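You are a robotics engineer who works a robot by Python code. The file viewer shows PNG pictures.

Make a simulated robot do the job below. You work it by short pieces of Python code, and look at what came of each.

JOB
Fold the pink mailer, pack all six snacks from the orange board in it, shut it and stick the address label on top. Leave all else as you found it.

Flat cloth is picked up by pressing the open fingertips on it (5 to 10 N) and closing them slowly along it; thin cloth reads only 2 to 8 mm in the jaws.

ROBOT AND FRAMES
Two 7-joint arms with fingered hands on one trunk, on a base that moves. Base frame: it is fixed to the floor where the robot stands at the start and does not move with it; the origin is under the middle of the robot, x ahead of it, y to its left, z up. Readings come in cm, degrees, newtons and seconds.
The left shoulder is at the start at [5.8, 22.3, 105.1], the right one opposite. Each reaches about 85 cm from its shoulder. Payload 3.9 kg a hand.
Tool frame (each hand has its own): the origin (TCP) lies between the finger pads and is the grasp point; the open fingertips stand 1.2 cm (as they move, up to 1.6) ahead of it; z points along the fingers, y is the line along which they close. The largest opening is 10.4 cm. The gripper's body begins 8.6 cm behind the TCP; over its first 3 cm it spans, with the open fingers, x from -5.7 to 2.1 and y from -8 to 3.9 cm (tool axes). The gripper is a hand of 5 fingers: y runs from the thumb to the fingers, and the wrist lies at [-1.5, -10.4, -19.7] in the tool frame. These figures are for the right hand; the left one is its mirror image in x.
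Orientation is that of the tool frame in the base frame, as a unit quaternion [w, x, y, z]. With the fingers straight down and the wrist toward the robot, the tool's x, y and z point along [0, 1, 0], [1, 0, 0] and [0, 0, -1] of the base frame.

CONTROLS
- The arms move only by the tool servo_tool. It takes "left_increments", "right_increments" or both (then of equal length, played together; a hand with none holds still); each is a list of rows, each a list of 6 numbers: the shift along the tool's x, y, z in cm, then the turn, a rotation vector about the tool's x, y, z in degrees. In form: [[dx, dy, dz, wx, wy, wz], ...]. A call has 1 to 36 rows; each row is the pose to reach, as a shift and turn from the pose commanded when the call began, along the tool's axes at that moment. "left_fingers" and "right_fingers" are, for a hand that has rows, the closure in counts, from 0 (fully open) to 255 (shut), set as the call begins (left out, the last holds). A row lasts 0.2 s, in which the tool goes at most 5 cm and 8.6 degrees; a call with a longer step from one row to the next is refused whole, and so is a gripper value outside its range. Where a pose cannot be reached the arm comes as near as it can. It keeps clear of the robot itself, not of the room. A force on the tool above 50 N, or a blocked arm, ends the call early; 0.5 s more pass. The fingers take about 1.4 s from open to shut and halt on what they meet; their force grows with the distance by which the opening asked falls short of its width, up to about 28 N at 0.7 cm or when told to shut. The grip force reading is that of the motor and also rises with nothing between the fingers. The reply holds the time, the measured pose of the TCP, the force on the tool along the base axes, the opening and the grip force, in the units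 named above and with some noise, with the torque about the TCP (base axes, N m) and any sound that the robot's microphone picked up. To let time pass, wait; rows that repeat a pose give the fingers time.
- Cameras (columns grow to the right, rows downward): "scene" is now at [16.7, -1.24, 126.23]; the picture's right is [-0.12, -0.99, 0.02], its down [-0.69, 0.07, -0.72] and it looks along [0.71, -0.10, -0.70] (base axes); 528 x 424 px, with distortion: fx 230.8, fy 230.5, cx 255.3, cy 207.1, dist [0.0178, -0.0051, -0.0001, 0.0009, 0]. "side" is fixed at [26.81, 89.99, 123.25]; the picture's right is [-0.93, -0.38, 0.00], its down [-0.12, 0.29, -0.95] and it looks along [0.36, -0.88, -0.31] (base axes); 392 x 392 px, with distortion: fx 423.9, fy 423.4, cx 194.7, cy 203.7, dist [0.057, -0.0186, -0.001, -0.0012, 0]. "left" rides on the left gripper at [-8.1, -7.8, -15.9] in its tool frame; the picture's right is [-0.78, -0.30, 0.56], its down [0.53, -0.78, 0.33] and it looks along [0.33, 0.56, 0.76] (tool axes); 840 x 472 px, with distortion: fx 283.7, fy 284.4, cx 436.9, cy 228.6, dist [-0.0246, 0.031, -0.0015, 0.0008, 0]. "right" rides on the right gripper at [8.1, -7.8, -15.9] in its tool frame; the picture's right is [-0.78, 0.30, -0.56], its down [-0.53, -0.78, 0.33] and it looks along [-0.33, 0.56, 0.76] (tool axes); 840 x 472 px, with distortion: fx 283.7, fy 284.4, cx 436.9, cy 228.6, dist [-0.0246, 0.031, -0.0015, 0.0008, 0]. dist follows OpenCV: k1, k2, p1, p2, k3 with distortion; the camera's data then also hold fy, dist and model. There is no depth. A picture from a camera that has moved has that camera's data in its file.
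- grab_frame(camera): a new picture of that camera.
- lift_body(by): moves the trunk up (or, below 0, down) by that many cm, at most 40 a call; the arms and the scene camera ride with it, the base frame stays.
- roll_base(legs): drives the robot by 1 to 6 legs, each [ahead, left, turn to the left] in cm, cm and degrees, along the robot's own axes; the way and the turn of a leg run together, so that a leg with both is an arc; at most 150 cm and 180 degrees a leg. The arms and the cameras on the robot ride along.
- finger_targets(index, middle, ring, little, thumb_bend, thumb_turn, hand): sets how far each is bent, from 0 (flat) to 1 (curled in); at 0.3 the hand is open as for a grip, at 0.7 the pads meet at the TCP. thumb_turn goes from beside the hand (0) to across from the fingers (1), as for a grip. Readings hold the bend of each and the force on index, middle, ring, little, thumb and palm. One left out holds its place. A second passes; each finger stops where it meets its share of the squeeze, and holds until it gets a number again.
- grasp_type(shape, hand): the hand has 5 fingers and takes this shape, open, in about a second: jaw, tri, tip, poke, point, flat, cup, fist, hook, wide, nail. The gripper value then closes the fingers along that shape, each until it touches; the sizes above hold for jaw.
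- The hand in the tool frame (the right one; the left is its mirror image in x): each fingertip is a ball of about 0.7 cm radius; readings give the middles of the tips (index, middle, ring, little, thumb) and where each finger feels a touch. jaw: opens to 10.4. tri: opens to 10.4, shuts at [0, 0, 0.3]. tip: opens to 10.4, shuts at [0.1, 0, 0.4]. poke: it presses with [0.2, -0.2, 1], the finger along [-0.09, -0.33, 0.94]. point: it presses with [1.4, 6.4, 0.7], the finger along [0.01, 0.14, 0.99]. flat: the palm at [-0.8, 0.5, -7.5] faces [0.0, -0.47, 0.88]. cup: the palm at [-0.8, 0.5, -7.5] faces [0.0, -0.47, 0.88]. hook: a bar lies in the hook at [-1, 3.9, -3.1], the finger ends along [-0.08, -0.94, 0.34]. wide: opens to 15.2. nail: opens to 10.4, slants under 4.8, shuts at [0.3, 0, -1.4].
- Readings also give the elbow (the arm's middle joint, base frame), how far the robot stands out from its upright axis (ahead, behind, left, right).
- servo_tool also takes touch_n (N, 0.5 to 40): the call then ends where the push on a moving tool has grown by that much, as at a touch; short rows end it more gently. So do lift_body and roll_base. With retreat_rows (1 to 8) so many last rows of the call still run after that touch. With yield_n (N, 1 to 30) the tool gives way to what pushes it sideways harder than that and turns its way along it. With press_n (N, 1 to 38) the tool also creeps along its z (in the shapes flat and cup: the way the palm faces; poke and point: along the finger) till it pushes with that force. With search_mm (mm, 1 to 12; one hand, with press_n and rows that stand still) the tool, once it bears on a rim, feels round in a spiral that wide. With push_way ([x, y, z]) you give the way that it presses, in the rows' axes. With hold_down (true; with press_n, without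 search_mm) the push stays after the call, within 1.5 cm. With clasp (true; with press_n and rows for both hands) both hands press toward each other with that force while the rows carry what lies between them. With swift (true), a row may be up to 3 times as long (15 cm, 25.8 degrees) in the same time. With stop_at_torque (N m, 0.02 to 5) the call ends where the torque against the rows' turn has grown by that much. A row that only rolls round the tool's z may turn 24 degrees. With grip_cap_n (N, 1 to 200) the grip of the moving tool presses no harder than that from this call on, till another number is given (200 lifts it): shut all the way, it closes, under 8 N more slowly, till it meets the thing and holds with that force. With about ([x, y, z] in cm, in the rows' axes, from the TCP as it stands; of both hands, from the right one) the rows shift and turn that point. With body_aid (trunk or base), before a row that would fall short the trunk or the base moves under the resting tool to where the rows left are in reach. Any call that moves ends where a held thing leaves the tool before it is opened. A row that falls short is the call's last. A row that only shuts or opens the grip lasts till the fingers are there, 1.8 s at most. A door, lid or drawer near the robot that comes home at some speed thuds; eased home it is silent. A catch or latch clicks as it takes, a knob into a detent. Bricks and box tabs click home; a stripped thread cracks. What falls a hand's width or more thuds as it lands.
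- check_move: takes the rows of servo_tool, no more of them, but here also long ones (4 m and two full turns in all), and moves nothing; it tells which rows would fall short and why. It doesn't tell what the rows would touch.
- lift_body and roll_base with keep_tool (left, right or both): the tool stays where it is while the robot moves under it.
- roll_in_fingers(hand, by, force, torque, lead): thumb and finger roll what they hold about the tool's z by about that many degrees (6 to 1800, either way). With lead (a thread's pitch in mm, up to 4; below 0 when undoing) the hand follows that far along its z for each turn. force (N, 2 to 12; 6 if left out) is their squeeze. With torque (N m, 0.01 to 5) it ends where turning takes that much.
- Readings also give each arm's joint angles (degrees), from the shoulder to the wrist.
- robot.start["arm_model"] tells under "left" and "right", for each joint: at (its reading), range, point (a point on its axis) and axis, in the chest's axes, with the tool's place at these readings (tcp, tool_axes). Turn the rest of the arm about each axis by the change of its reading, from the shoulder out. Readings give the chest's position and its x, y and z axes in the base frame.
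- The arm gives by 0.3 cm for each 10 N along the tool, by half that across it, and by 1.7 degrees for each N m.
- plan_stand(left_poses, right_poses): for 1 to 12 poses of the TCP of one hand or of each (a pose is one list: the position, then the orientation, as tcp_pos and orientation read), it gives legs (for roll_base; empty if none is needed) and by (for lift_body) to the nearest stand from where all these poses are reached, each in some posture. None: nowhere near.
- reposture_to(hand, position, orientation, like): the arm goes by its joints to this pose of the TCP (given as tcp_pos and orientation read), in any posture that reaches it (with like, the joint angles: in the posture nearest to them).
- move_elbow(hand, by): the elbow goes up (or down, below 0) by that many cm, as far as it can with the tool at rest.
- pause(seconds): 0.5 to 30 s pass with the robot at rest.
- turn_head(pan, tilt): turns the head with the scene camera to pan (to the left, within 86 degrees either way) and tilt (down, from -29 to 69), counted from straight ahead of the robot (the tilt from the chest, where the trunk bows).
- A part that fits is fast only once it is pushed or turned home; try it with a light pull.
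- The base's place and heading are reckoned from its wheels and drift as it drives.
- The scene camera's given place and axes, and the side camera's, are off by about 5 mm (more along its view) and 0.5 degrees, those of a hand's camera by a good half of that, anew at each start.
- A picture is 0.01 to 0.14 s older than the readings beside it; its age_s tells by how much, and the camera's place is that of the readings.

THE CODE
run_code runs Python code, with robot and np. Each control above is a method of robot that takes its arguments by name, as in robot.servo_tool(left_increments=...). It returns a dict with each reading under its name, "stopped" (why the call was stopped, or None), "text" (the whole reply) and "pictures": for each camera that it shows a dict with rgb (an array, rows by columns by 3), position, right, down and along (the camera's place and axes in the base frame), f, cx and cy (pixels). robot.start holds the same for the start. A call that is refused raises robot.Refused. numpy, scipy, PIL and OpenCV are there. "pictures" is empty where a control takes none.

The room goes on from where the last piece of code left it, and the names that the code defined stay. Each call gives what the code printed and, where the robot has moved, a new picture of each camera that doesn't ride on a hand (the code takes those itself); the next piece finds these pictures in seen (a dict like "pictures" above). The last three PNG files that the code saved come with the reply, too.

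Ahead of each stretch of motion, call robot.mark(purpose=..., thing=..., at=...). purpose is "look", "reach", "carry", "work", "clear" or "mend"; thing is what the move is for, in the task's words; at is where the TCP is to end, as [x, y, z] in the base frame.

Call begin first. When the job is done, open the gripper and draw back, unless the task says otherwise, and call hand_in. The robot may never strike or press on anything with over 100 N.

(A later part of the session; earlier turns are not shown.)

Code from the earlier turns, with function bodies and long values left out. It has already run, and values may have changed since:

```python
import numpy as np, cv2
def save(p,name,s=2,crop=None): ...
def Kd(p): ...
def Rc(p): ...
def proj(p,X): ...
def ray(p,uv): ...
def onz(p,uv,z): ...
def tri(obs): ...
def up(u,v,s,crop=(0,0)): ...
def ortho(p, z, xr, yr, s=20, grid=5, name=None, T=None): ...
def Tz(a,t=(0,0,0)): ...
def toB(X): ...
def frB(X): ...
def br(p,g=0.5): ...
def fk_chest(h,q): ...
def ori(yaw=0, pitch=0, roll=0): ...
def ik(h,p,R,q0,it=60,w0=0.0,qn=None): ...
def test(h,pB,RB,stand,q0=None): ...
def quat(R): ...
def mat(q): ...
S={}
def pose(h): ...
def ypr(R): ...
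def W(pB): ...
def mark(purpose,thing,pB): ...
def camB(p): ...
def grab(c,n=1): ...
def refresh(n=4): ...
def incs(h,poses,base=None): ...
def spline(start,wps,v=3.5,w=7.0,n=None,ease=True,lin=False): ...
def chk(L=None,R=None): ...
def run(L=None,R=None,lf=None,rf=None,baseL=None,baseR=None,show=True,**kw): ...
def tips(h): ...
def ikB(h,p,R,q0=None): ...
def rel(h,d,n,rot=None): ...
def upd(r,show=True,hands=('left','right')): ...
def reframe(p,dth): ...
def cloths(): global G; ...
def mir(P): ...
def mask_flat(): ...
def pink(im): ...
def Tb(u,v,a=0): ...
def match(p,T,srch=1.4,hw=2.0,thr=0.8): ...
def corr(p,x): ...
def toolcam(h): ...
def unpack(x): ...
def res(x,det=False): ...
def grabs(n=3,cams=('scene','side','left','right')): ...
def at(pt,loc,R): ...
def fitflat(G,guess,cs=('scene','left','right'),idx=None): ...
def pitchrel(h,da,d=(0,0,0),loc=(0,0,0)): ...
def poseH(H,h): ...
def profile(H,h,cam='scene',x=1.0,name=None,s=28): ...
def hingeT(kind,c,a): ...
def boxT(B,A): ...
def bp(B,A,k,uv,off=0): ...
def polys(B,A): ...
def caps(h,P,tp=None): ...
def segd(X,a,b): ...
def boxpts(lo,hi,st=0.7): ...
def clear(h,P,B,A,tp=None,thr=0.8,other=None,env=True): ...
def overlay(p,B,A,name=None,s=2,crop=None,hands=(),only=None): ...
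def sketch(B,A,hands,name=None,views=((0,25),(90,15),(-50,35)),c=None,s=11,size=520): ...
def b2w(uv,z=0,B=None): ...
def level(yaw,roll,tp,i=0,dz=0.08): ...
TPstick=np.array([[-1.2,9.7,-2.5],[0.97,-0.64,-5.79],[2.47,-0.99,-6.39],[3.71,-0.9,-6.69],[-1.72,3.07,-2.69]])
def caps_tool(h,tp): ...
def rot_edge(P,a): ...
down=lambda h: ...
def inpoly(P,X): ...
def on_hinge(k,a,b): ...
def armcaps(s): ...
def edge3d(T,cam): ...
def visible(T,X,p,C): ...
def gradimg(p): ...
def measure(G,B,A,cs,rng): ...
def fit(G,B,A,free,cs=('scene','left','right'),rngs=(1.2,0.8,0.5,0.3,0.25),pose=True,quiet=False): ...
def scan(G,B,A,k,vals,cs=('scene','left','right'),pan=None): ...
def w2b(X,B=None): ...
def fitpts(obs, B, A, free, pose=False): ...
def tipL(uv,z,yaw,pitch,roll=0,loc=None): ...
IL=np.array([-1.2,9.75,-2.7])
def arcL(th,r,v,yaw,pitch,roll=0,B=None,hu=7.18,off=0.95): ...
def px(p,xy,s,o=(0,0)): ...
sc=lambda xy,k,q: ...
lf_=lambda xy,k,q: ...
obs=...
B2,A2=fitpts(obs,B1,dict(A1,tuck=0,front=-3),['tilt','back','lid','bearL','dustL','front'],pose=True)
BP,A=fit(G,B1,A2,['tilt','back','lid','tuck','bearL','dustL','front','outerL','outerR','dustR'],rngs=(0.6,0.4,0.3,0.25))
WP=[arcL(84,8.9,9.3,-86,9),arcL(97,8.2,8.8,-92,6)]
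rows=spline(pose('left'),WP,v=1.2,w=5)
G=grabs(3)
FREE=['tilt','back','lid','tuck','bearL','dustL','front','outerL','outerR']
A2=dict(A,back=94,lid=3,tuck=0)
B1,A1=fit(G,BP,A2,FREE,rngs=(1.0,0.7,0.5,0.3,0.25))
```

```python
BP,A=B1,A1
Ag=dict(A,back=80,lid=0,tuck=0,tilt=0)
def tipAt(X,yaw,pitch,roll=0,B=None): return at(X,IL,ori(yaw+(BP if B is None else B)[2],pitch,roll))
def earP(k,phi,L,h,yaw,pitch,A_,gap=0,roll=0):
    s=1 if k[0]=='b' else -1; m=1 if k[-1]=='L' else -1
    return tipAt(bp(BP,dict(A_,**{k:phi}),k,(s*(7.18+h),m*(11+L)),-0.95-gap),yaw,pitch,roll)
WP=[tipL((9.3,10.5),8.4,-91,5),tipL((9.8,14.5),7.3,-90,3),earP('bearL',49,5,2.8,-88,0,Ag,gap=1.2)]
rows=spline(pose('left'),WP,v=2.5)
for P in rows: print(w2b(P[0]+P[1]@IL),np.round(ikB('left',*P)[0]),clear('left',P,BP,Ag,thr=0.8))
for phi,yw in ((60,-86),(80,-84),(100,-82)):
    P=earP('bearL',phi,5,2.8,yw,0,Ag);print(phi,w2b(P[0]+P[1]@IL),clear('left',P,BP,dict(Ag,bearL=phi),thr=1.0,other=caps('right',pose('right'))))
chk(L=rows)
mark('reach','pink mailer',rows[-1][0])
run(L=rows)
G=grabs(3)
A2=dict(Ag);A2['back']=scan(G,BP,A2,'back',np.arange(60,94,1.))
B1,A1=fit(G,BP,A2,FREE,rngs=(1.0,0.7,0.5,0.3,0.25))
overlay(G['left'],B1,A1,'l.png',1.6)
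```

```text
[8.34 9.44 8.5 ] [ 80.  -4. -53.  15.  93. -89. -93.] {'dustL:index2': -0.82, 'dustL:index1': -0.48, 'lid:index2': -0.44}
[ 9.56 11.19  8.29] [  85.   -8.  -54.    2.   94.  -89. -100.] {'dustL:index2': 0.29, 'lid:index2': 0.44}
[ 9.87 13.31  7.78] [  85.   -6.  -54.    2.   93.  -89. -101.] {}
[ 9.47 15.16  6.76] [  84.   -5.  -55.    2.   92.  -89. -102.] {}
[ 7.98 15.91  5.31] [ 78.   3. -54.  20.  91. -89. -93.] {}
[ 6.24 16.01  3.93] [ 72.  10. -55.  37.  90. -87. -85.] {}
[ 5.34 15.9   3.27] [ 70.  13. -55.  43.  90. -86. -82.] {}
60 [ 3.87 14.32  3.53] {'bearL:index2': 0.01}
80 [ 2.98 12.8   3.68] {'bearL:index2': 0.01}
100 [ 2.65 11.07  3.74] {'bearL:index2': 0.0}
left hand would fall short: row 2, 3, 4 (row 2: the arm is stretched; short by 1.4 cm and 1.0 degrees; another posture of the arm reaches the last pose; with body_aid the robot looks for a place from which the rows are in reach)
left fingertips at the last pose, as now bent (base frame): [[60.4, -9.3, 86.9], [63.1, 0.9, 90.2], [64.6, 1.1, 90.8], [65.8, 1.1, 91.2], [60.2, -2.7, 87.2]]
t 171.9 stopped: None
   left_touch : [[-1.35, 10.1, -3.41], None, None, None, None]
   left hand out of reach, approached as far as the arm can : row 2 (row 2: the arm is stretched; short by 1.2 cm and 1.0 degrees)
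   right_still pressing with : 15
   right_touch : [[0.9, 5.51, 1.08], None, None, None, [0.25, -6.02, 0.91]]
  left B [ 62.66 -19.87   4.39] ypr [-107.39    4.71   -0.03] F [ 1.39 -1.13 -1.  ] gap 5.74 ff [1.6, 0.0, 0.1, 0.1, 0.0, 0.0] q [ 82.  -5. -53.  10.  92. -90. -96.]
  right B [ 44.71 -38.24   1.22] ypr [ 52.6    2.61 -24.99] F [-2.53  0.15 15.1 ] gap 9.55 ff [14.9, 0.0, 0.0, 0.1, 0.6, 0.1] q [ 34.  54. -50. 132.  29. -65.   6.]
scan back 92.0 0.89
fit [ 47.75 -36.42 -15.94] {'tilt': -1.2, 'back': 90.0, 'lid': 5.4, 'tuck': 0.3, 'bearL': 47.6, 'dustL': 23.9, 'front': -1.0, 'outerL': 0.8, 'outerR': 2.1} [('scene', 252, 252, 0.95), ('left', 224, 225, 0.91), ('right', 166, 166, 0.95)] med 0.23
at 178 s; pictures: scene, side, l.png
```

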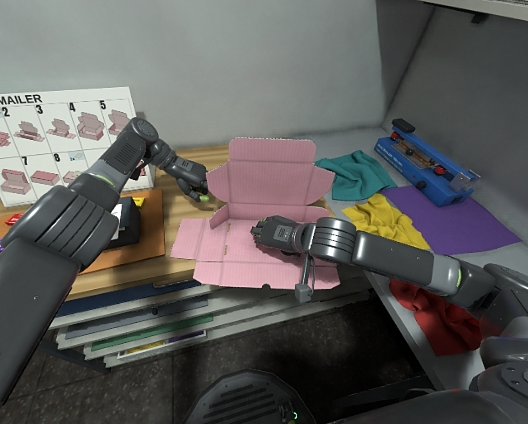

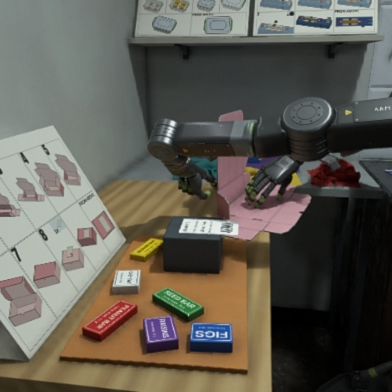

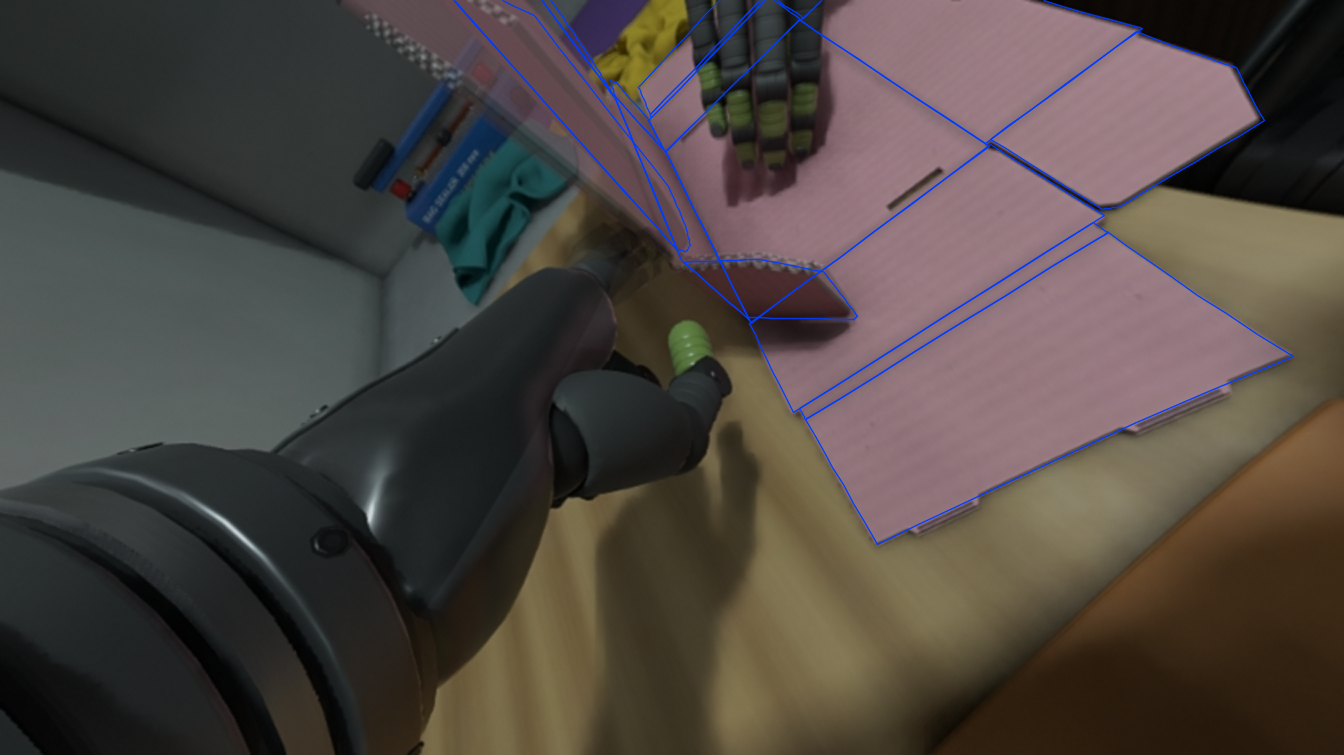

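```python
def ok(L=None,R=None):
    kw={}
    if L is not None: kw['left_increments']=incs('left',L)
    if R is not None: kw['right_increments']=incs('right',R)
    r=robot.check_move(**kw);g=r['text'].startswith('every row is in reach')
    if not g: print(r['text'])
    return g
G=grabs(2)
A2=dict(Ag);A2['back']=scan(G,BP,A2,'back',np.arange(60,94,1.))
B1,A1=fit(G,BP,A2,FREE,rngs=(1.0,0.7,0.5,0.3,0.25))
overlay(G['left'],B1,A1,'l.png',1.6,hands=[caps('left',pose('left'),TPstick)])
print(tips('left'),S['left_bend'],S['left_fingertips'])
print(G['left']['position'])
```

```text
scan back 88.0 0.9
fit [ 47.81 -36.32 -15.9 ] {'tilt': -0.8, 'back': 88.2, 'lid': 1.5, 'tuck': -4.7, 'bearL': 47.5, 'dustL': 22.1, 'front': -2.3, 'outerL': 0.7, 'outerR': 1.5} [('scene', 253, 253, 0.97), ('left', 231, 231, 0.93), ('right', 154, 171, 0.83)] med 0.25
[[ 58.82 -29.13   8.55]
 [ 63.92 -19.09  10.11]
 [ 65.47 -19.16  10.68]
 [ 66.64 -19.6   10.98]
 [ 60.17 -22.06   7.32]] [0.0, 1.0, 1.0, 1.0, 0.98, 0.87] [[-0.9, 10.3, -3.33], [0.97, -0.64, -5.79], [2.47, -0.99, -6.39], [3.71, -0.9, -6.69], [-1.72, 3.07, -2.69]]
[57.94 -9.22 19.51]
at 183 s; pictures: l.png
```

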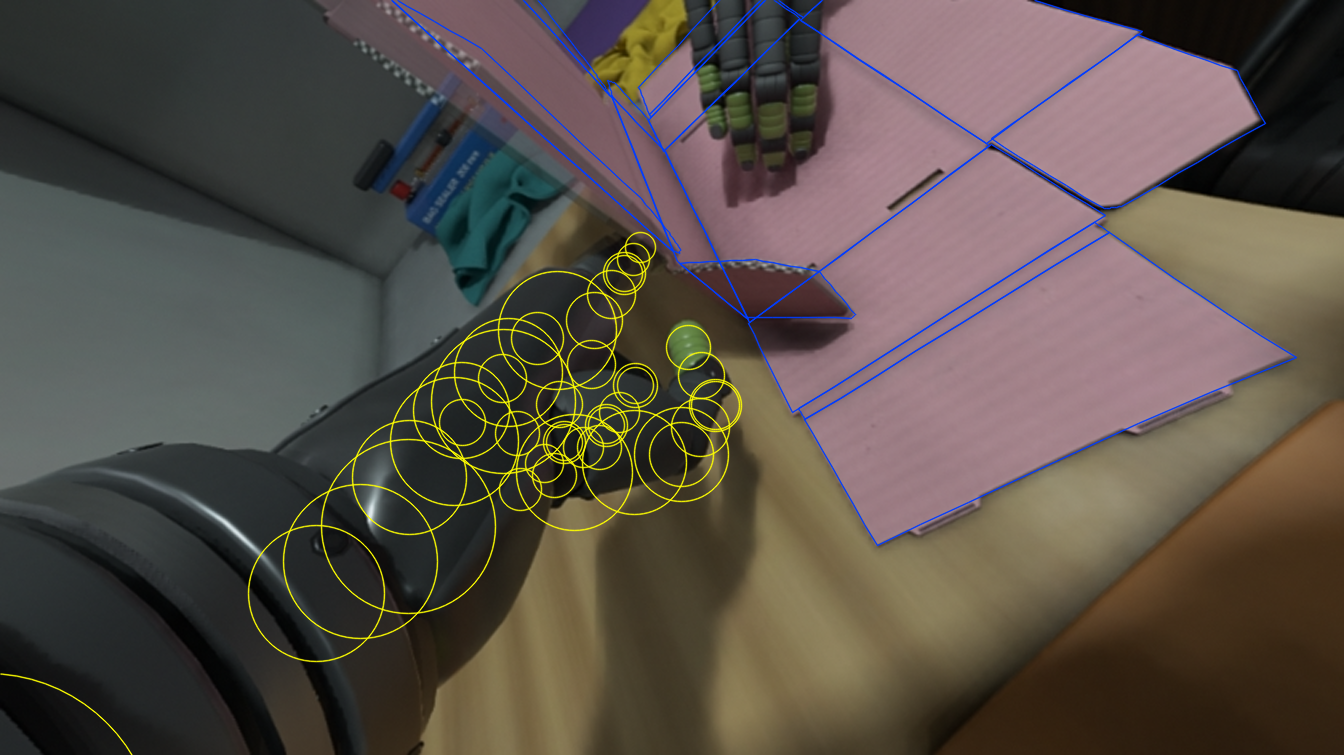

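```python
WP=[tipL((9.8,12.3),8.3,-80,2),tipL((9.5,15.5),6.8,-73,0),earP('bearL',48,5,2.8,-76,0,Ag,gap=1.2)]
rows=spline(pose('left'),WP,v=2.5)
for P in rows: print(w2b(P[0]+P[1]@IL),np.round(ikB('left',*P)[0]),clear('left',P,BP,Ag,tp=TPstick,thr=0.8))
if ok(L=rows):
    mark('reach','pink mailer',rows[-1][0])
    run(L=rows)
    G=grabs(2)
    A2=dict(Ag);A2['back']=scan(G,BP,A2,'back',np.arange(60,94,1.))
    B1,A1=fit(G,BP,A2,FREE,rngs=(1.0,0.7,0.5,0.3,0.25))
    overlay(G['left'],B1,A1,'l.png',1.6)
```

```text
[ 8.83 10.68  8.2 ] [ 79.  -0. -53.  22.  92. -88. -88.] {'dustL:index2': -0.56, 'lid:index2': -0.38, 'dustL:index1': 0.25}
[ 9.52 11.71  8.37] [ 75.   6. -54.  36.  91. -85. -76.] {'dustL:index2': 0.4}
[ 9.81 13.42  7.98] [ 73.  11. -54.  44.  89. -82. -69.] {}
[ 9.53 15.28  7.02] [ 71.  15. -54.  51.  88. -81. -64.] {}
[ 8.05 16.07  5.55] [ 68.  18. -54.  55.  88. -80. -64.] {}
[ 6.28 16.11  4.02] [ 65.  20. -54.  59.  87. -80. -64.] {}
[ 5.42 15.94  3.25] [ 64.  21. -54.  61.  87. -79. -63.] {}
t 187.8 stopped: None
   right_still pressing with : 15
   right_touch : [[0.89, 5.44, 1.11], None, None, None, [0.52, -6.24, 0.8]]
  left B [ 58.75 -12.75   0.75] ypr [-92.24  -0.47  -0.07] F [0.11 0.49 0.8 ] gap 5.02 ff [0.0, 0.0, 0.1, 0.0, 0.1, 0.0] q [ 68.  23. -62.  63.  93. -76. -62.]
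  right B [ 44.77 -38.05   1.17] ypr [ 52.71   2.13 -25.09] F [-2.15 -0.45 16.3 ] gap 8.96 ff [12.8, 0.0, 0.0, 0.1, 3.2, 0.0] q [ 34.  53. -50. 132.  29. -66.   6.]
scan back 60.0 0.54
fit [ 47.86 -36.37 -15.65] {'tilt': -0.5, 'back': 50.9, 'lid': 12.2, 'tuck': -134.0, 'bearL': 46.7, 'dustL': 38.6, 'front': -1.2, 'outerL': -0.0, 'outerR': 2.2} [('scene', 255, 258, 0.82), ('left', 147, 187, 0.62), ('right', 142, 185, 0.75)] med 0.36
at 192 s; pictures: scene, side, l.png
```

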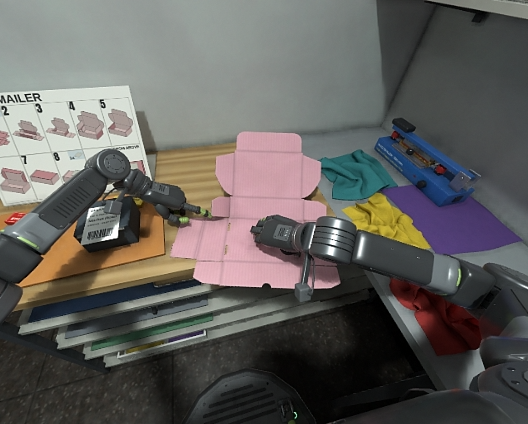

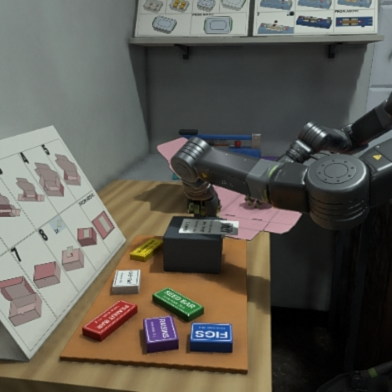

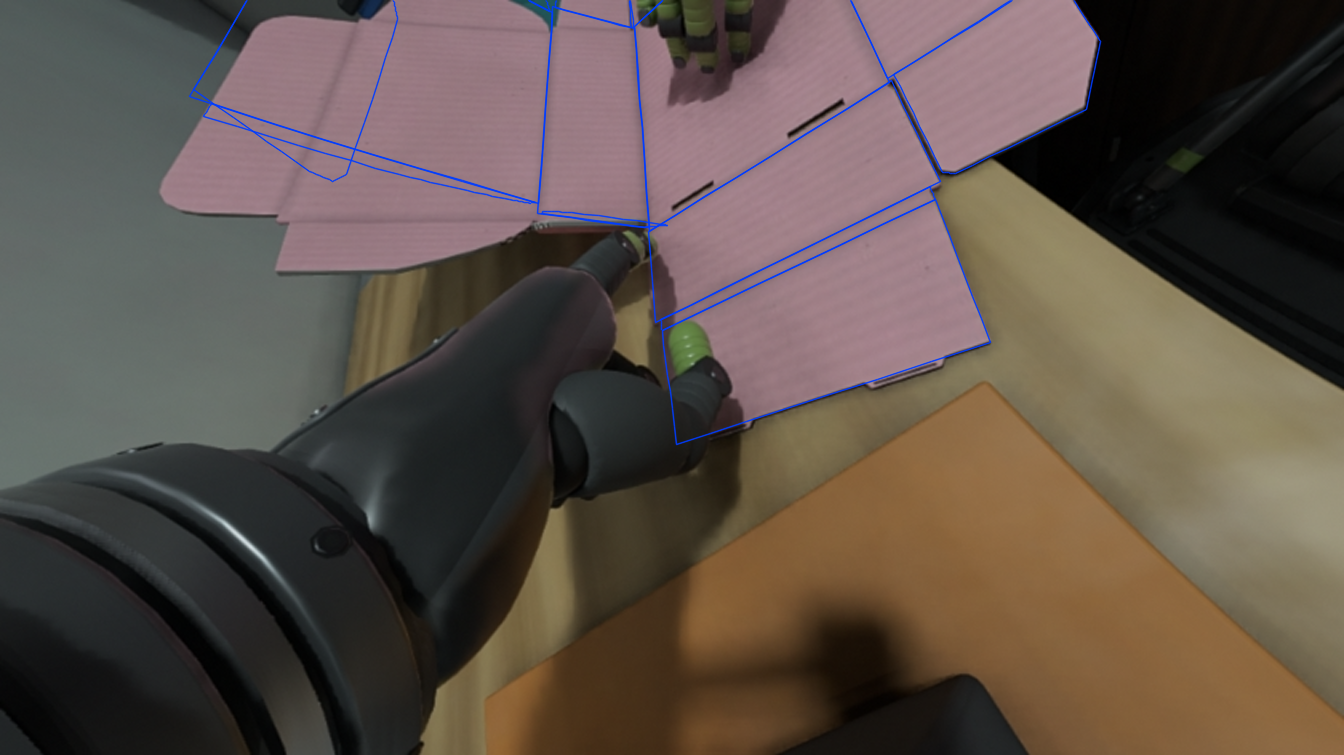

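```python
G=grabs(4)
A2=dict(Ag,dustL=22);A2['back']=scan(G,BP,A2,'back',np.arange(36,62,1.))
BP,A=fit(G,BP,A2,FREE,rngs=(0.8,0.5,0.3,0.25))
overlay(G['left'],BP,A,'l.png',1.6)
overlay(G['scene'],BP,A,'s.png',5,(150,110,390,310))
print(clear('left',pose('left'),BP,A,thr=1.5))
```

```text
scan back 40.0 0.94
fit [ 47.9  -36.3  -15.58] {'tilt': -0.3, 'back': 40.2, 'lid': 0.0, 'tuck': -0.2, 'bearL': 48.7, 'dustL': 19.9, 'front': -1.1, 'outerL': 0.4, 'outerR': 2.0} [('scene', 250, 250, 0.93), ('left', 195, 195, 0.87), ('right', 173, 173, 0.98)] med 0.16
{'bearL:index2': 0.5}
at 201 s; pictures: l.png, s.png
```

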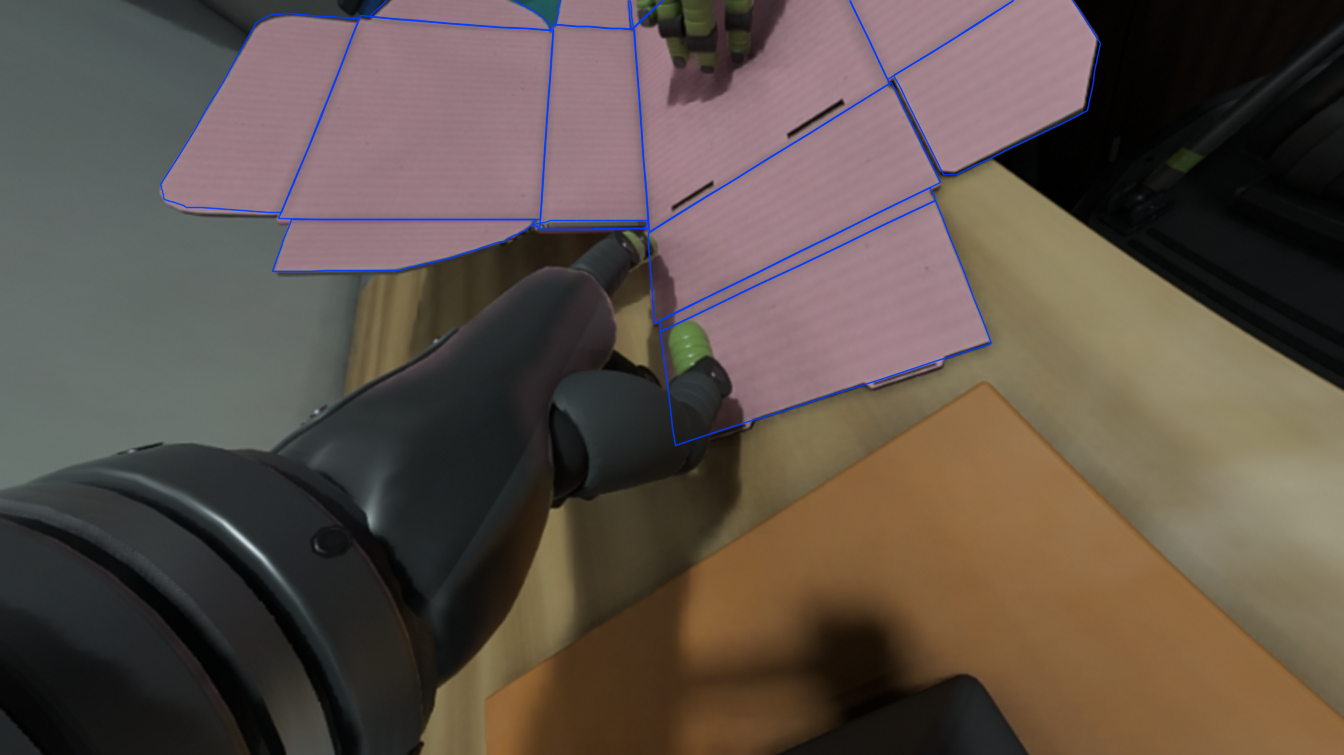

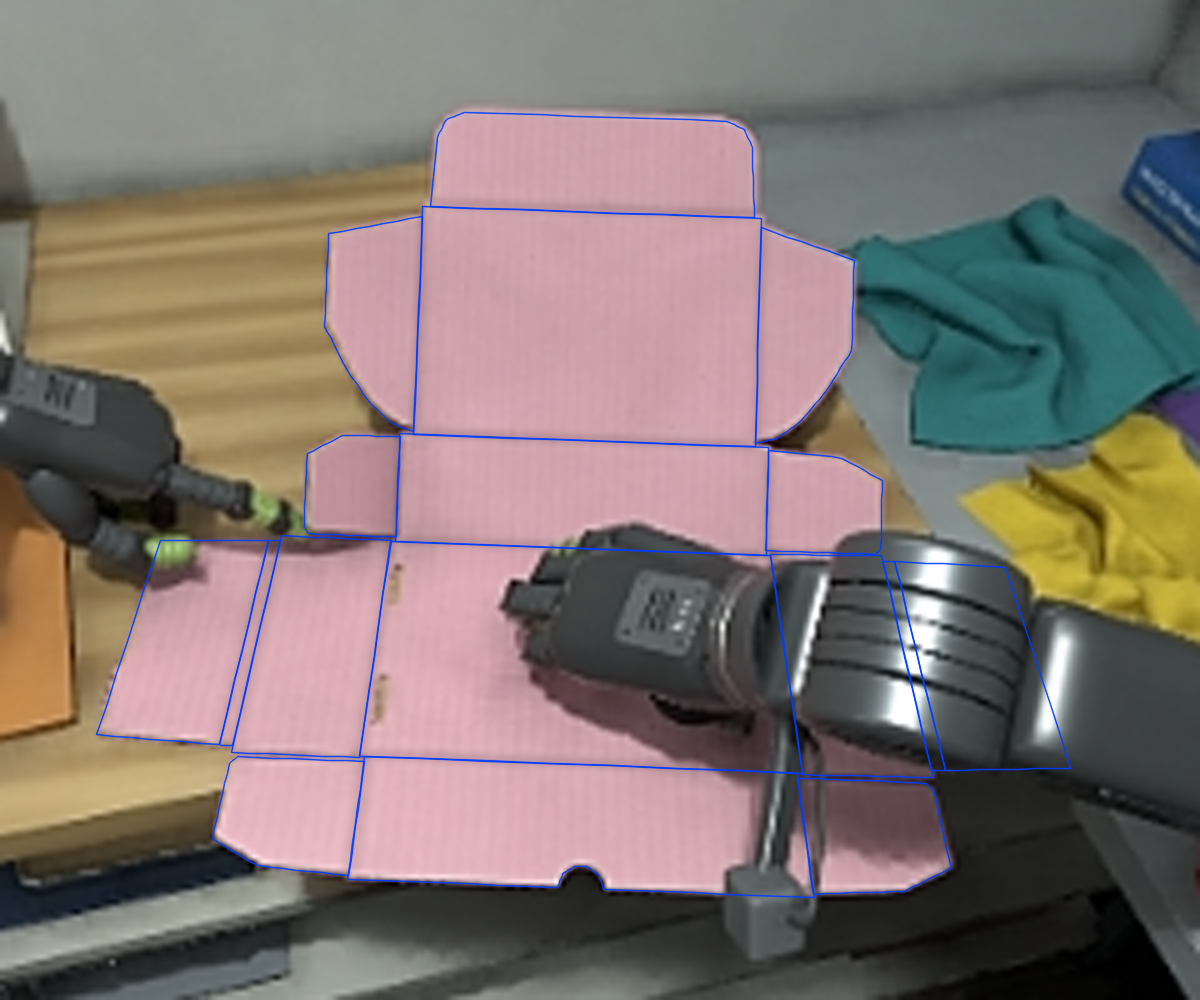

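```python
IR=np.array([1.2,9.75,-2.7]);MIR=np.array([-1,1,1.])
TPstickR=np.array(TPstick)*MIR
def tipR(uv,z,yaw,pitch,roll=0,loc=None): return at(b2w(uv,z),IR if loc is None else loc,ori(yaw+BP[2],pitch,roll))
def arcR(th,r,v,yaw,pitch,roll=0,off=0.95):
    t=np.radians(th);return tipR((7.18+r*np.cos(t)+off*np.sin(t),v),0.1+r*np.sin(t)-off*np.cos(t),yaw,pitch,roll)
def ikpath(h,rows,q=None):
    out=[]
    for P in rows:
        q,ep,er,pts=ikB(h,*P,q0=q);out.append((q,ep,er,pts))
    return out
WR=[(40,14,-12.5,80,14),(55,14,-10.5,88,12),(72,14,-8.5,95,8),(90,14,-7,100,3),(110,13.5,-6,100,-5),(128,12,-5,97,-14),(145,9,-4,92,-22),(160,7,-3,88,-28),(173,6,-3,85,-32)]
rows=[arcR(*w) for w in WR]
for w,P,(q,ep,er,pts) in zip(WR,rows,ikpath('right',rows)):
    print(w,P[0],np.round(q),round(ep,2),clear('right',P,BP,dict(back=w[0]-2,lid=4,dustL=20,bearL=0),tp=TPstickR,thr=1.0))
print(robot.start['arm_model']['right'] if 0 else [j['range'] for j in robot.start['arm_model']['right']['joints']] if 'joints' in robot.start['arm_model']['right'] else robot.start['arm_model']['right'])
```

```text
(40, 14, -12.5, 80, 14) [ 59.66 -61.78   3.39] [ 61.  50. -44.  45. 112. -80. -82.] 0.0 {'dustR:index2': -0.78, 'dustR:index1': -0.23}
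(55, 14, -10.5, 88, 12) [ 58.91 -59.63   6.36] [ 65.  49. -46.  48. 110. -86. -81.] 0.0 {'dustR:index1': -0.94, 'dustR:index2': -0.76, 'lid:index2': 0.05, 'dustR:thumb2': 0.56}
(72, 14, -8.5, 95, 8) [ 57.05 -57.16   9.09] [ 67.  51. -48.  57. 109. -90. -77.] 0.0 {'dustR:index1': -0.42, 'dustR:index2': -0.15, 'dustR:palm': -0.13, 'lid:index2': -0.06, 'dustR:thumb2': 0.19}
(90, 14, -7, 100, 3) [ 54.11 -54.89  10.89] [ 67.  54. -49.  70. 108. -91. -71.] 0.0 {'lid:index2': 0.01, 'dustR:thumb2': 0.5, 'dustR:index1': 0.56, 'lid:index1': 0.58, 'dustR:index2': 0.61, 'dustR:thumb1': 0.86}
(110, 13.5, -6, 100, -5) [ 49.84 -53.03  11.27] [ 66.  60. -51.  88. 104. -89. -59.] 0.0 {'lid:index2': 0.01, 'dustR:thumb2': 0.64, 'dustR:thumb1': 0.89}
(128, 12, -5, 97, -14) [ 46.75 -51.44   9.88] [ 66.  62. -55. 100.  97. -87. -47.] 0.0 {'lid:index2': -0.04}
(145, 9, -4, 92, -22) [ 45.97 -50.3    7.19] [ 67.  59. -60. 103.  88. -88. -36.] 0.0 {'lid:index2': -0.15}
(160, 7, -3, 88, -28) [ 46.15 -49.22   5.58] [ 68.  55. -64. 103.  82. -90. -28.] 0.0 {'lid:index2': -0.24, 'back:index2': -0.02}
(173, 6, -3, 85, -32) [ 46.1  -49.05   4.65] [ 69.  53. -67. 102.  79. -92. -23.] 0.0 {'back:index2': -0.22, 'lid:index2': -0.1, 'base:index2': 0.93}
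{'at': [108.29, 59.18, -43.66, 115.94, -94.0, 115.21, -129.94], 'range': [[-66.0, 170.0], [-23.0, 147.0], [-147.0, 147.0], [2.0, 144.0], [-164.0, 164.0], [-115.0, 115.0], [-172.0, 172.0]], 'point': [[3.82, -15.29, 0.05], [3.82, -22.24, 0.05], [8.6, -30.68, 1.65], [20.41, -49.67, 7.11], [22.43, -44.18, 15.08], [24.25, -29.91, 29.77], [28.25, -29.91, 26.0]], 'axis': [[-0.0001, -1.0, 0.0006], [0.3153, -0.0006, -0.949], [0.4861, -0.8588, 0.162], [-0.8073, -0.3702, 0.4595], [0.0883, 0.6941, 0.7144], [-0.5256, 0.6417, -0.5585], [0.7279, -0.0005, -0.6856]], 'slides': [False, False, False, False, False, False, False], 'tcp': [37.87, -28.42, 12.09], 'tool_axes': [[0.0001, 1.0, -0.0006], [0.9857, 0.0, 0.1687], [0.1687, -0.0006, -0.9857]]}
at 201 s; pictures: none, as the robot has not moved
```

```python
A['tilt']=0
ITL=np.array([-0.6,5.9,0.3])
PLs=tipL((1.2,18.6),4.6,-60,0,loc=ITL)
rowsL=spline(pose('left'),[tipL((4.3,18.0),4.2,-70,0),PLs],v=2.0)
PRs=tipR((17.5,-20),11,72,10)
p,R=pose('right')
rowsR=spline((p,R),[(p+[0,0,2.5],R),(b2w((1,-17),7),ori(50,4,-12)),PRs],v=4)
for P in rowsL: print('L',clear('left',P,BP,A,thr=0.9))
for P in rowsR: print('R',P[0],clear('right',P,BP,A,thr=1.2))
if ok(rowsL,rowsR):
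    mark('reach','pink mailer',rowsR[-1][0])
    run(L=rowsL,R=rowsR)
    upd(robot.grasp_type(shape='tip',hand='left'),False)
    upd(robot.finger_targets(index=0,middle=1,ring=1,little=1,thumb_bend=0.98,thumb_turn=0.87,hand='right'))
    print(S['left_fingertips'],S['left_bend'],S['right_fingertips'],S['right_bend'])
    G=grabs(2)
    BP,A=fit(G,BP,A,FREE,rngs=(0.8,0.5,0.3,0.25))
    overlay(G['left'],BP,A,'l.png',1.6)
    overlay(G['right'],BP,A,'r.png',1.6)
```

```text
L {}
L {}
L {}
L {}
L {}
L {}
R [ 44.77 -38.05   3.07] {}
R [ 44.66 -40.5    5.37] {}
R [ 44.52 -44.2    6.21] {}
R [ 44.39 -47.97   6.71] {}
R [ 44.3  -51.76   6.98] {}
R [ 44.65 -55.53   7.  ] {}
R [ 46.16 -59.     6.98] {}
R [ 48.39 -62.07   6.94] {}
R [ 51.02 -64.82   6.86] {}
R [ 53.86 -67.34   6.73] {}
R [ 55.33 -68.54   6.65] {}
Traceback (most recent call last):
  File "code72", line 10, in <module>
    if ok(rowsL,rowsR):
       ~~^^^^^^^^^^^^^
  File "code68", line 5, in ok
    r=robot.check_move(**kw);g=r['text'].startswith('every row is in reach')
Refused: give rows for one hand, or as many for the one as for the other
at 201 s; pictures: none, as the robot has not moved
```

```python
def pad(L,R):
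    if L is not None and R is not None:
        n=max(len(L),len(R));L=list(L)+[L[-1]]*(n-len(L));R=list(R)+[R[-1]]*(n-len(R))
    return L,R
def ok(L=None,R=None):
    L,R=pad(L,R);kw={}
    if L is not None: kw['left_increments']=incs('left',L)
    if R is not None: kw['right_increments']=incs('right',R)
    r=robot.check_move(**kw);g=r['text'].startswith('every row is in reach')
    if not g: print(r['text'])
    return g
if ok(rowsL,rowsR):
    mark('reach','pink mailer',rowsR[-1][0])
    run(L=rowsL,R=rowsR)
    upd(robot.grasp_type(shape='tip',hand='left'),False)
    upd(robot.finger_targets(index=0,middle=1,ring=1,little=1,thumb_bend=0.98,thumb_turn=0.87,hand='right'))
    print(S['left_fingertips'],S['left_bend'],S['right_fingertips'],S['right_bend'])
    G=grabs(2)
    BP,A=fit(G,BP,A,FREE,rngs=(0.8,0.5,0.3,0.25))
    overlay(G['left'],BP,A,'l.png',1.6)
    overlay(G['right'],BP,A,'r.png',1.6)
```

```text
t 206.1 stopped: None
  left B [ 53.37 -12.88   4.89] ypr [-75.63   0.22   0.42] F [ 0.19  1.8  -0.8 ] gap 5.12 ff [0.0, 0.0, 0.0, 0.0, 0.1, 0.0] q [ 64.  36. -60.  93.  84. -69. -29.]
  right B [ 55.1  -68.75   6.12] ypr [56.08  8.87  0.63] F [-0.15  0.24 -0.6 ] gap 9.5 ff [0.0, 0.0, 0.1, 0.0, 0.0, 0.0] q [ 54.  62. -36.  57. 109. -80. -72.]
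t 208.9 stopped: None
   left_mean force : [0.03, -0.01, 0.11]
   right_mean force : [0.37, 0.24, 0.04]
  left B [ 53.39 -12.89   4.85] ypr [-75.74   0.19   0.31] F [-0.23  1.28  0.7 ] gap 9.88 ff [0.0, 0.0, 0.0, 0.0, 0.0, 0.0] q [ 64.  36. -60.  92.  84. -69. -29.]
  right B [ 55.19 -68.85   5.95] ypr [55.99  8.53  0.57] F [ 0.29 -0.06  0.1 ] gap 4.25 ff [0.1, 0.0, 0.0, 0.0, 0.0, 0.0] q [ 54.  62. -37.  57. 109. -79. -72.]
[[-0.03, 5.85, 0.17], [0.87, -0.38, -4.64], [2.44, -0.73, -5.58], [3.61, -0.83, -6.33], [-0.09, -5.97, 0.24]] [0.3, 0.93, 0.95, 0.96, 0.34, 0.97] [[1.12, 8.78, -1.62], [-0.96, 0.48, -0.73], [-2.74, 0.39, -0.49], [-4.0, 0.63, -1.35], [1.7, 3.33, -2.97]] [0.06, 0.73, 0.72, 0.71, 1.0, 0.62]
fit [ 47.81 -36.35 -15.23] {'tilt': -0.0, 'back': 40.4, 'lid': -1.4, 'tuck': 1.5, 'bearL': 47.1, 'dustL': 19.8, 'front': 1.2, 'outerL': 0.6, 'outerR': 2.1} [('scene', 381, 381, 0.89), ('left', 212, 214, 0.86), ('right', 162, 163, 0.83)] med 0.24
at 209 s; pictures: scene, side, l.png, r.png
```

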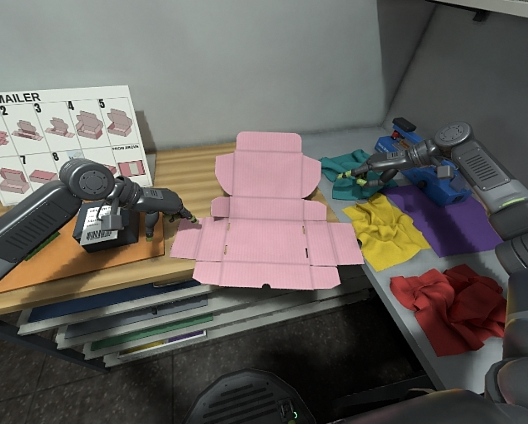

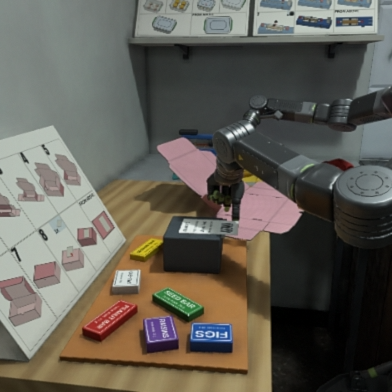

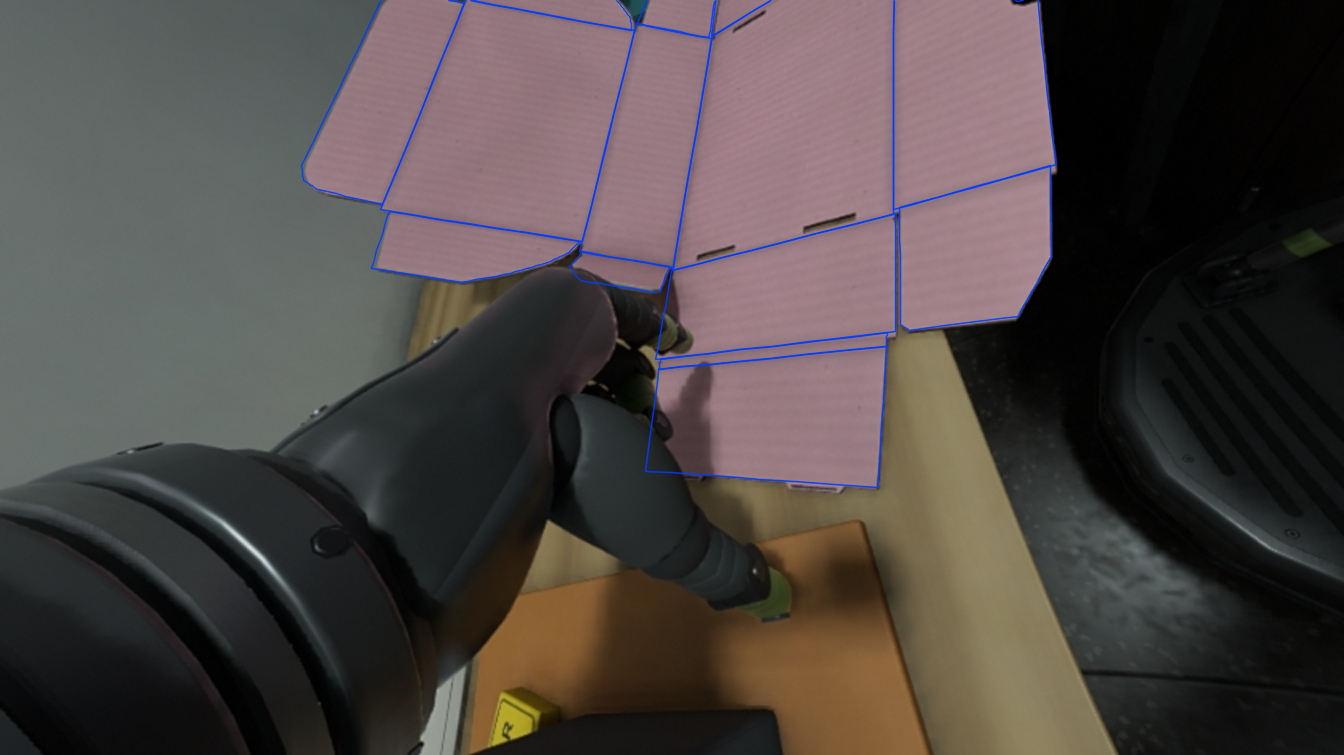

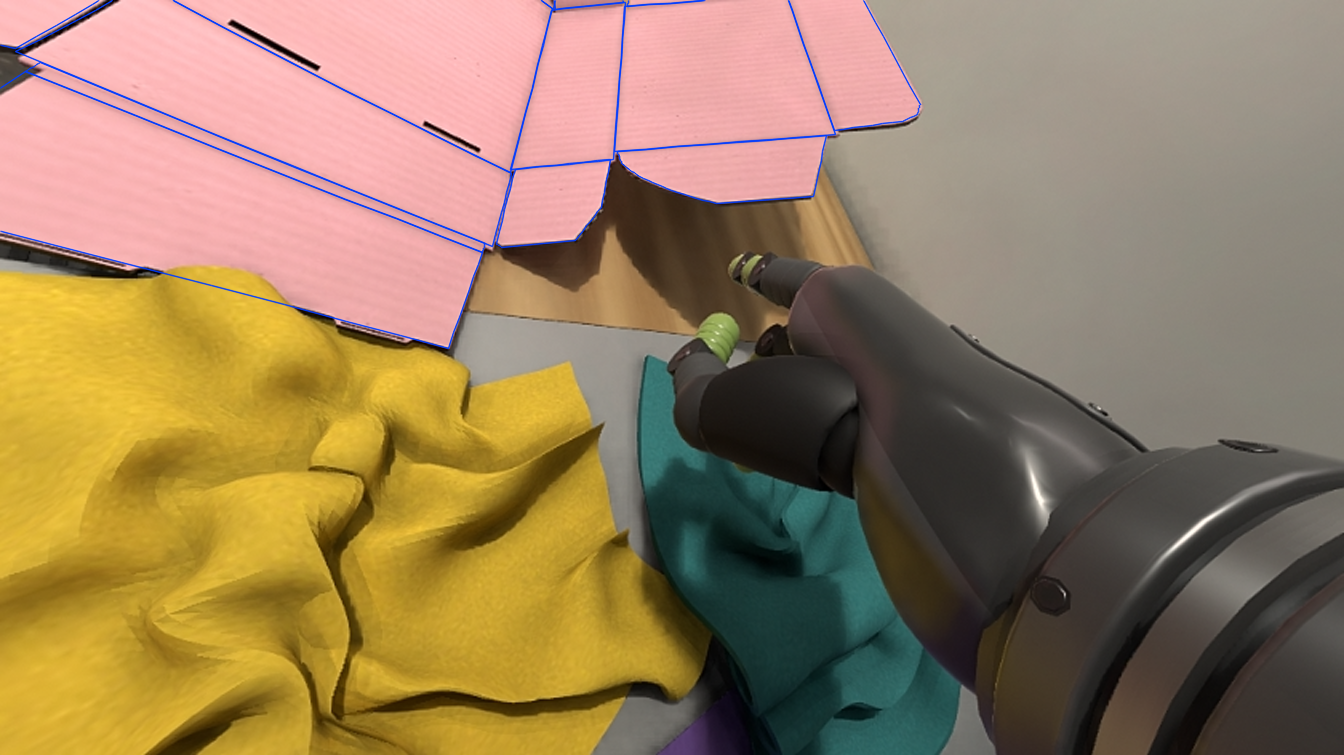

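```python
def tipsT(c):
    y=5.85-(5.85-0.7)*c/255;z=0.2+0.3*np.sin(np.pi*c/255*0.8)
    return np.array([[0,y,z],[0.87,-0.38,-4.9],[2.44,-0.73,-5.8],[3.61,-0.83,-6.4],[-0.05,-y-0.1,z]])
c0=30;TT=tipsT(c0)
PL1=tipL((1.7,14.0),1.25,-45,0,loc=TT[0])
rowsL=spline(pose('left'),[tipL((1.0,15.6),3.0,-50,0,loc=TT[0]),PL1],v=2.0)
for P in rowsL: print('L',clear('left',P,BP,A,tp=TT,thr=0.9))
for th,uv in ((60,(1.7,14)),(85,(1.7,14))):
    print(th,clear('left',tipL(uv,0.85,-45,0,loc=TT[0]),BP,dict(A,back=th),tp=TT,thr=1.2))
for th,ph in ((88,12),(110,-8),(128,-25)):
    print(th,clear('left',tipL((5.3,16.2),0.85,-45,0,loc=TT[0]),BP,dict(A,back=th,bearL=ph),tp=TT,thr=1.2))
for th in (130,145,160,175):
    print(th,clear('left',tipL((0,17.5),0.85,-45,0,loc=tipsT(80)[0]),BP,dict(A,back=th,bearL=2),tp=tipsT(80),thr=1.2))
PR1=arcR(40,14,-12.8,80,14,off=3.6)
rowsR=spline(pose('right'),[tipR((19.3,-17),7.0,78,13),PR1],v=2.5)
for P in rowsR: print('R',P[0],clear('right',P,BP,A,tp=TPstickR,thr=1.2))
print(w2b(PL1[0]+PL1[1]@TT[4]),np.round(ikB('left',*PL1)[0]))
```

```text
L {}
L {}
L {}
L {'innerL:thumb2': 0.9}
L {'innerL:thumb2': 0.22, 'outerL:index2': 0.37, 'table:thumb2': 0.6, 'table:index2': 0.7}
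60 {'innerL:thumb2': -0.17, 'outerL:index2': -0.03, 'table:thumb2': 0.22, 'table:index2': 0.31}
85 {'innerL:thumb2': -0.17, 'outerL:index2': -0.03, 'table:thumb2': 0.22, 'table:index2': 0.31, 'bearL:middle1': 0.38, 'bearL:middle2': 0.53, 'bearL:index2': 0.81}
88 {'innerL:thumb2': -0.19, 'outerL:index2': -0.05, 'bearL:index2': 0.04, 'table:thumb2': 0.16, 'bearL:middle1': 0.22, 'table:index2': 0.36, 'bearL:middle2': 0.37}
110 {'innerL:thumb2': -0.19, 'outerL:index2': -0.05, 'table:thumb2': 0.16, 'table:index2': 0.36, 'bearL:index1': 0.48, 'bearL:index2': 0.63, 'bearL:middle1': 0.83}
128 {'innerL:thumb2': -0.19, 'outerL:index2': -0.05, 'table:thumb2': 0.16, 'bearL:index1': 0.32, 'table:index2': 0.36, 'bearL:index2': 0.47, 'stripL:index2': 0.95}
130 {'innerL:thumb2': -0.21, 'outerL:index2': -0.06, 'stripL:index2': 0.01, 'table:thumb2': 0.17, 'table:index2': 0.32, 'innerL:index2': 0.44}
145 {'innerL:thumb2': -0.21, 'outerL:index2': -0.06, 'stripL:index2': 0.01, 'table:thumb2': 0.17, 'table:index2': 0.32, 'innerL:index2': 0.44}
160 {'innerL:thumb2': -0.21, 'outerL:index2': -0.06, 'stripL:index2': 0.01, 'table:thumb2': 0.17, 'table:index2': 0.32, 'innerL:index2': 0.44}
175 {'innerL:thumb2': -0.21, 'outerL:index2': -0.06, 'stripL:index2': 0.01, 'table:thumb2': 0.17, 'table:index2': 0.32, 'innerL:index2': 0.44}
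R [ 55.83 -68.61   5.14] {}
R [ 57.13 -67.87   3.65] {}
R [ 58.48 -66.76   2.46] {'teal:thumb1': 0.72, 'teal:thumb2': 0.82}
R [ 59.79 -65.25   1.78] {'teal:thumb1': 0.18, 'teal:thumb2': 0.28}
R [ 60.83 -63.44   1.41] {'teal:thumb1': -0.23, 'teal:thumb2': -0.13, 'teal:ring1': 1.09, 'teal:middle1': 1.15}
R [ 61.29 -62.49   1.36] {'teal:thumb1': -0.3, 'teal:thumb2': -0.2, 'teal:ring1': 1.02, 'dustR:index1': 1.13, 'teal:ring2': 1.17}
[-5.82 21.45  1.25] [ 61.  31. -66. 101.  63. -63.   2.]
at 209 s; pictures: none, as the robot has not moved
```

```python
PR1=arcR(40,14.5,-12.8,82,14,off=2.9)
rowsR=spline(pose('right'),[tipR((19.3,-17),7.6,79,13),PR1],v=2.5)
if ok(rowsL,rowsR):
    mark('reach','pink mailer',rowsL[-1][0])
    run(L=rowsL,R=rowsR,lf=c0)
    print(S['left_fingertips'],S['right_fingertips'],S['right_bend'])
    print(w2b(tips('left')[0]),w2b(tips('left')[4]),w2b(tips('right')[0]))
    mark('work','pink mailer',rowsL[-1][0]-[0,0,0.4])
    run(L=[pose('left')]*4,press_n=13,push_way=down('left'),hold_down=True)
    print(S['left_fingertips'],w2b(tips('left')[0]),w2b(tips('left')[4]))
    G=grabs(2)
    BP,A=fit(G,BP,A,FREE,rngs=(0.8,0.5,0.3,0.25))
    overlay(G['left'],BP,A,'l.png',1.6)
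    overlay(G['right'],BP,A,'r.png',1.6)
```

```text
t 210.6 stopped: None
  left B [ 50.5  -18.62   1.53] ypr [-60.14   0.19   0.17] F [-0.25 -1.58  0.9 ] gap 9.29 ff [0.1, 0.0, 0.0, 0.0, 0.0, 0.0] q [ 60.  32. -65. 102.  62. -64.   2.]
  right B [ 61.58 -62.44   2.41] ypr [66.66 14.09 -0.16] F [0.36 1.15 0.1 ] gap 4.93 ff [0.0, 0.0, 0.0, 0.0, 0.1, 0.1] q [ 66.  42. -39.  30. 104. -86. -90.]
[[-0.05, 5.29, 0.4], [0.87, -0.38, -4.64], [2.54, -0.75, -5.5], [3.61, -0.83, -6.33], [-0.05, -5.34, 0.24]] [[1.17, 9.86, -2.77], [-0.95, -1.38, -5.09], [-2.33, -2.14, -4.9], [-3.18, -1.88, -3.72], [1.61, 3.42, -3.07]] [0.0, 0.96, 0.93, 0.86, 1.0, 0.88]
[ 1.66 14.05  1.15] [-5.87 21.55  1.27] [ 20.22 -12.6    7.49]
t 211.9 stopped: None
   left_mean force : [0.06, -0.45, 9.26]
   left_still pressing with : 13
   left_touch : [[-0.03, 5.3, 0.89], None, None, None, [0.06, -5.89, 0.93]]
   right_mean force : [0.07, -0.06, -0.21]
  left B [ 50.57 -18.71   0.91] ypr [-60.     0.08   0.21] F [-1.25 -1.47 14.2 ] gap 9.37 ff [4.5, 0.0, 0.0, 0.0, 8.6, 0.0] q [ 59.  31. -65. 101.  62. -63.   1.]
  right B [ 61.41 -62.56   2.3 ] ypr [66.53 14.22 -0.25] F [-0.75 -0.14  0.1 ] gap 4.93 ff [0.0, 0.0, 0.0, 0.0, 0.1, 0.1] q [ 66.  42. -39.  30. 104. -86. -90.]
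[[-0.05, 5.29, 0.4], [0.87, -0.38, -4.64], [2.54, -0.75, -5.5], [3.61, -0.83, -6.33], [-0.02, -5.46, 0.29]] [ 1.76 13.98  0.52] [-5.85 21.57  0.61]
fit [ 47.92 -36.44 -15.59] {'tilt': -1.4, 'back': 42.0, 'lid': -1.2, 'tuck': 1.9, 'bearL': 46.2, 'dustL': 22.3, 'front': -3.2, 'outerL': 0.6, 'outerR': 1.4} [('scene', 352, 352, 0.88), ('left', 140, 140, 0.88), ('right', 183, 184, 0.85)] med 0.23
at 212 s; pictures: scene, side, l.png, r.png
```

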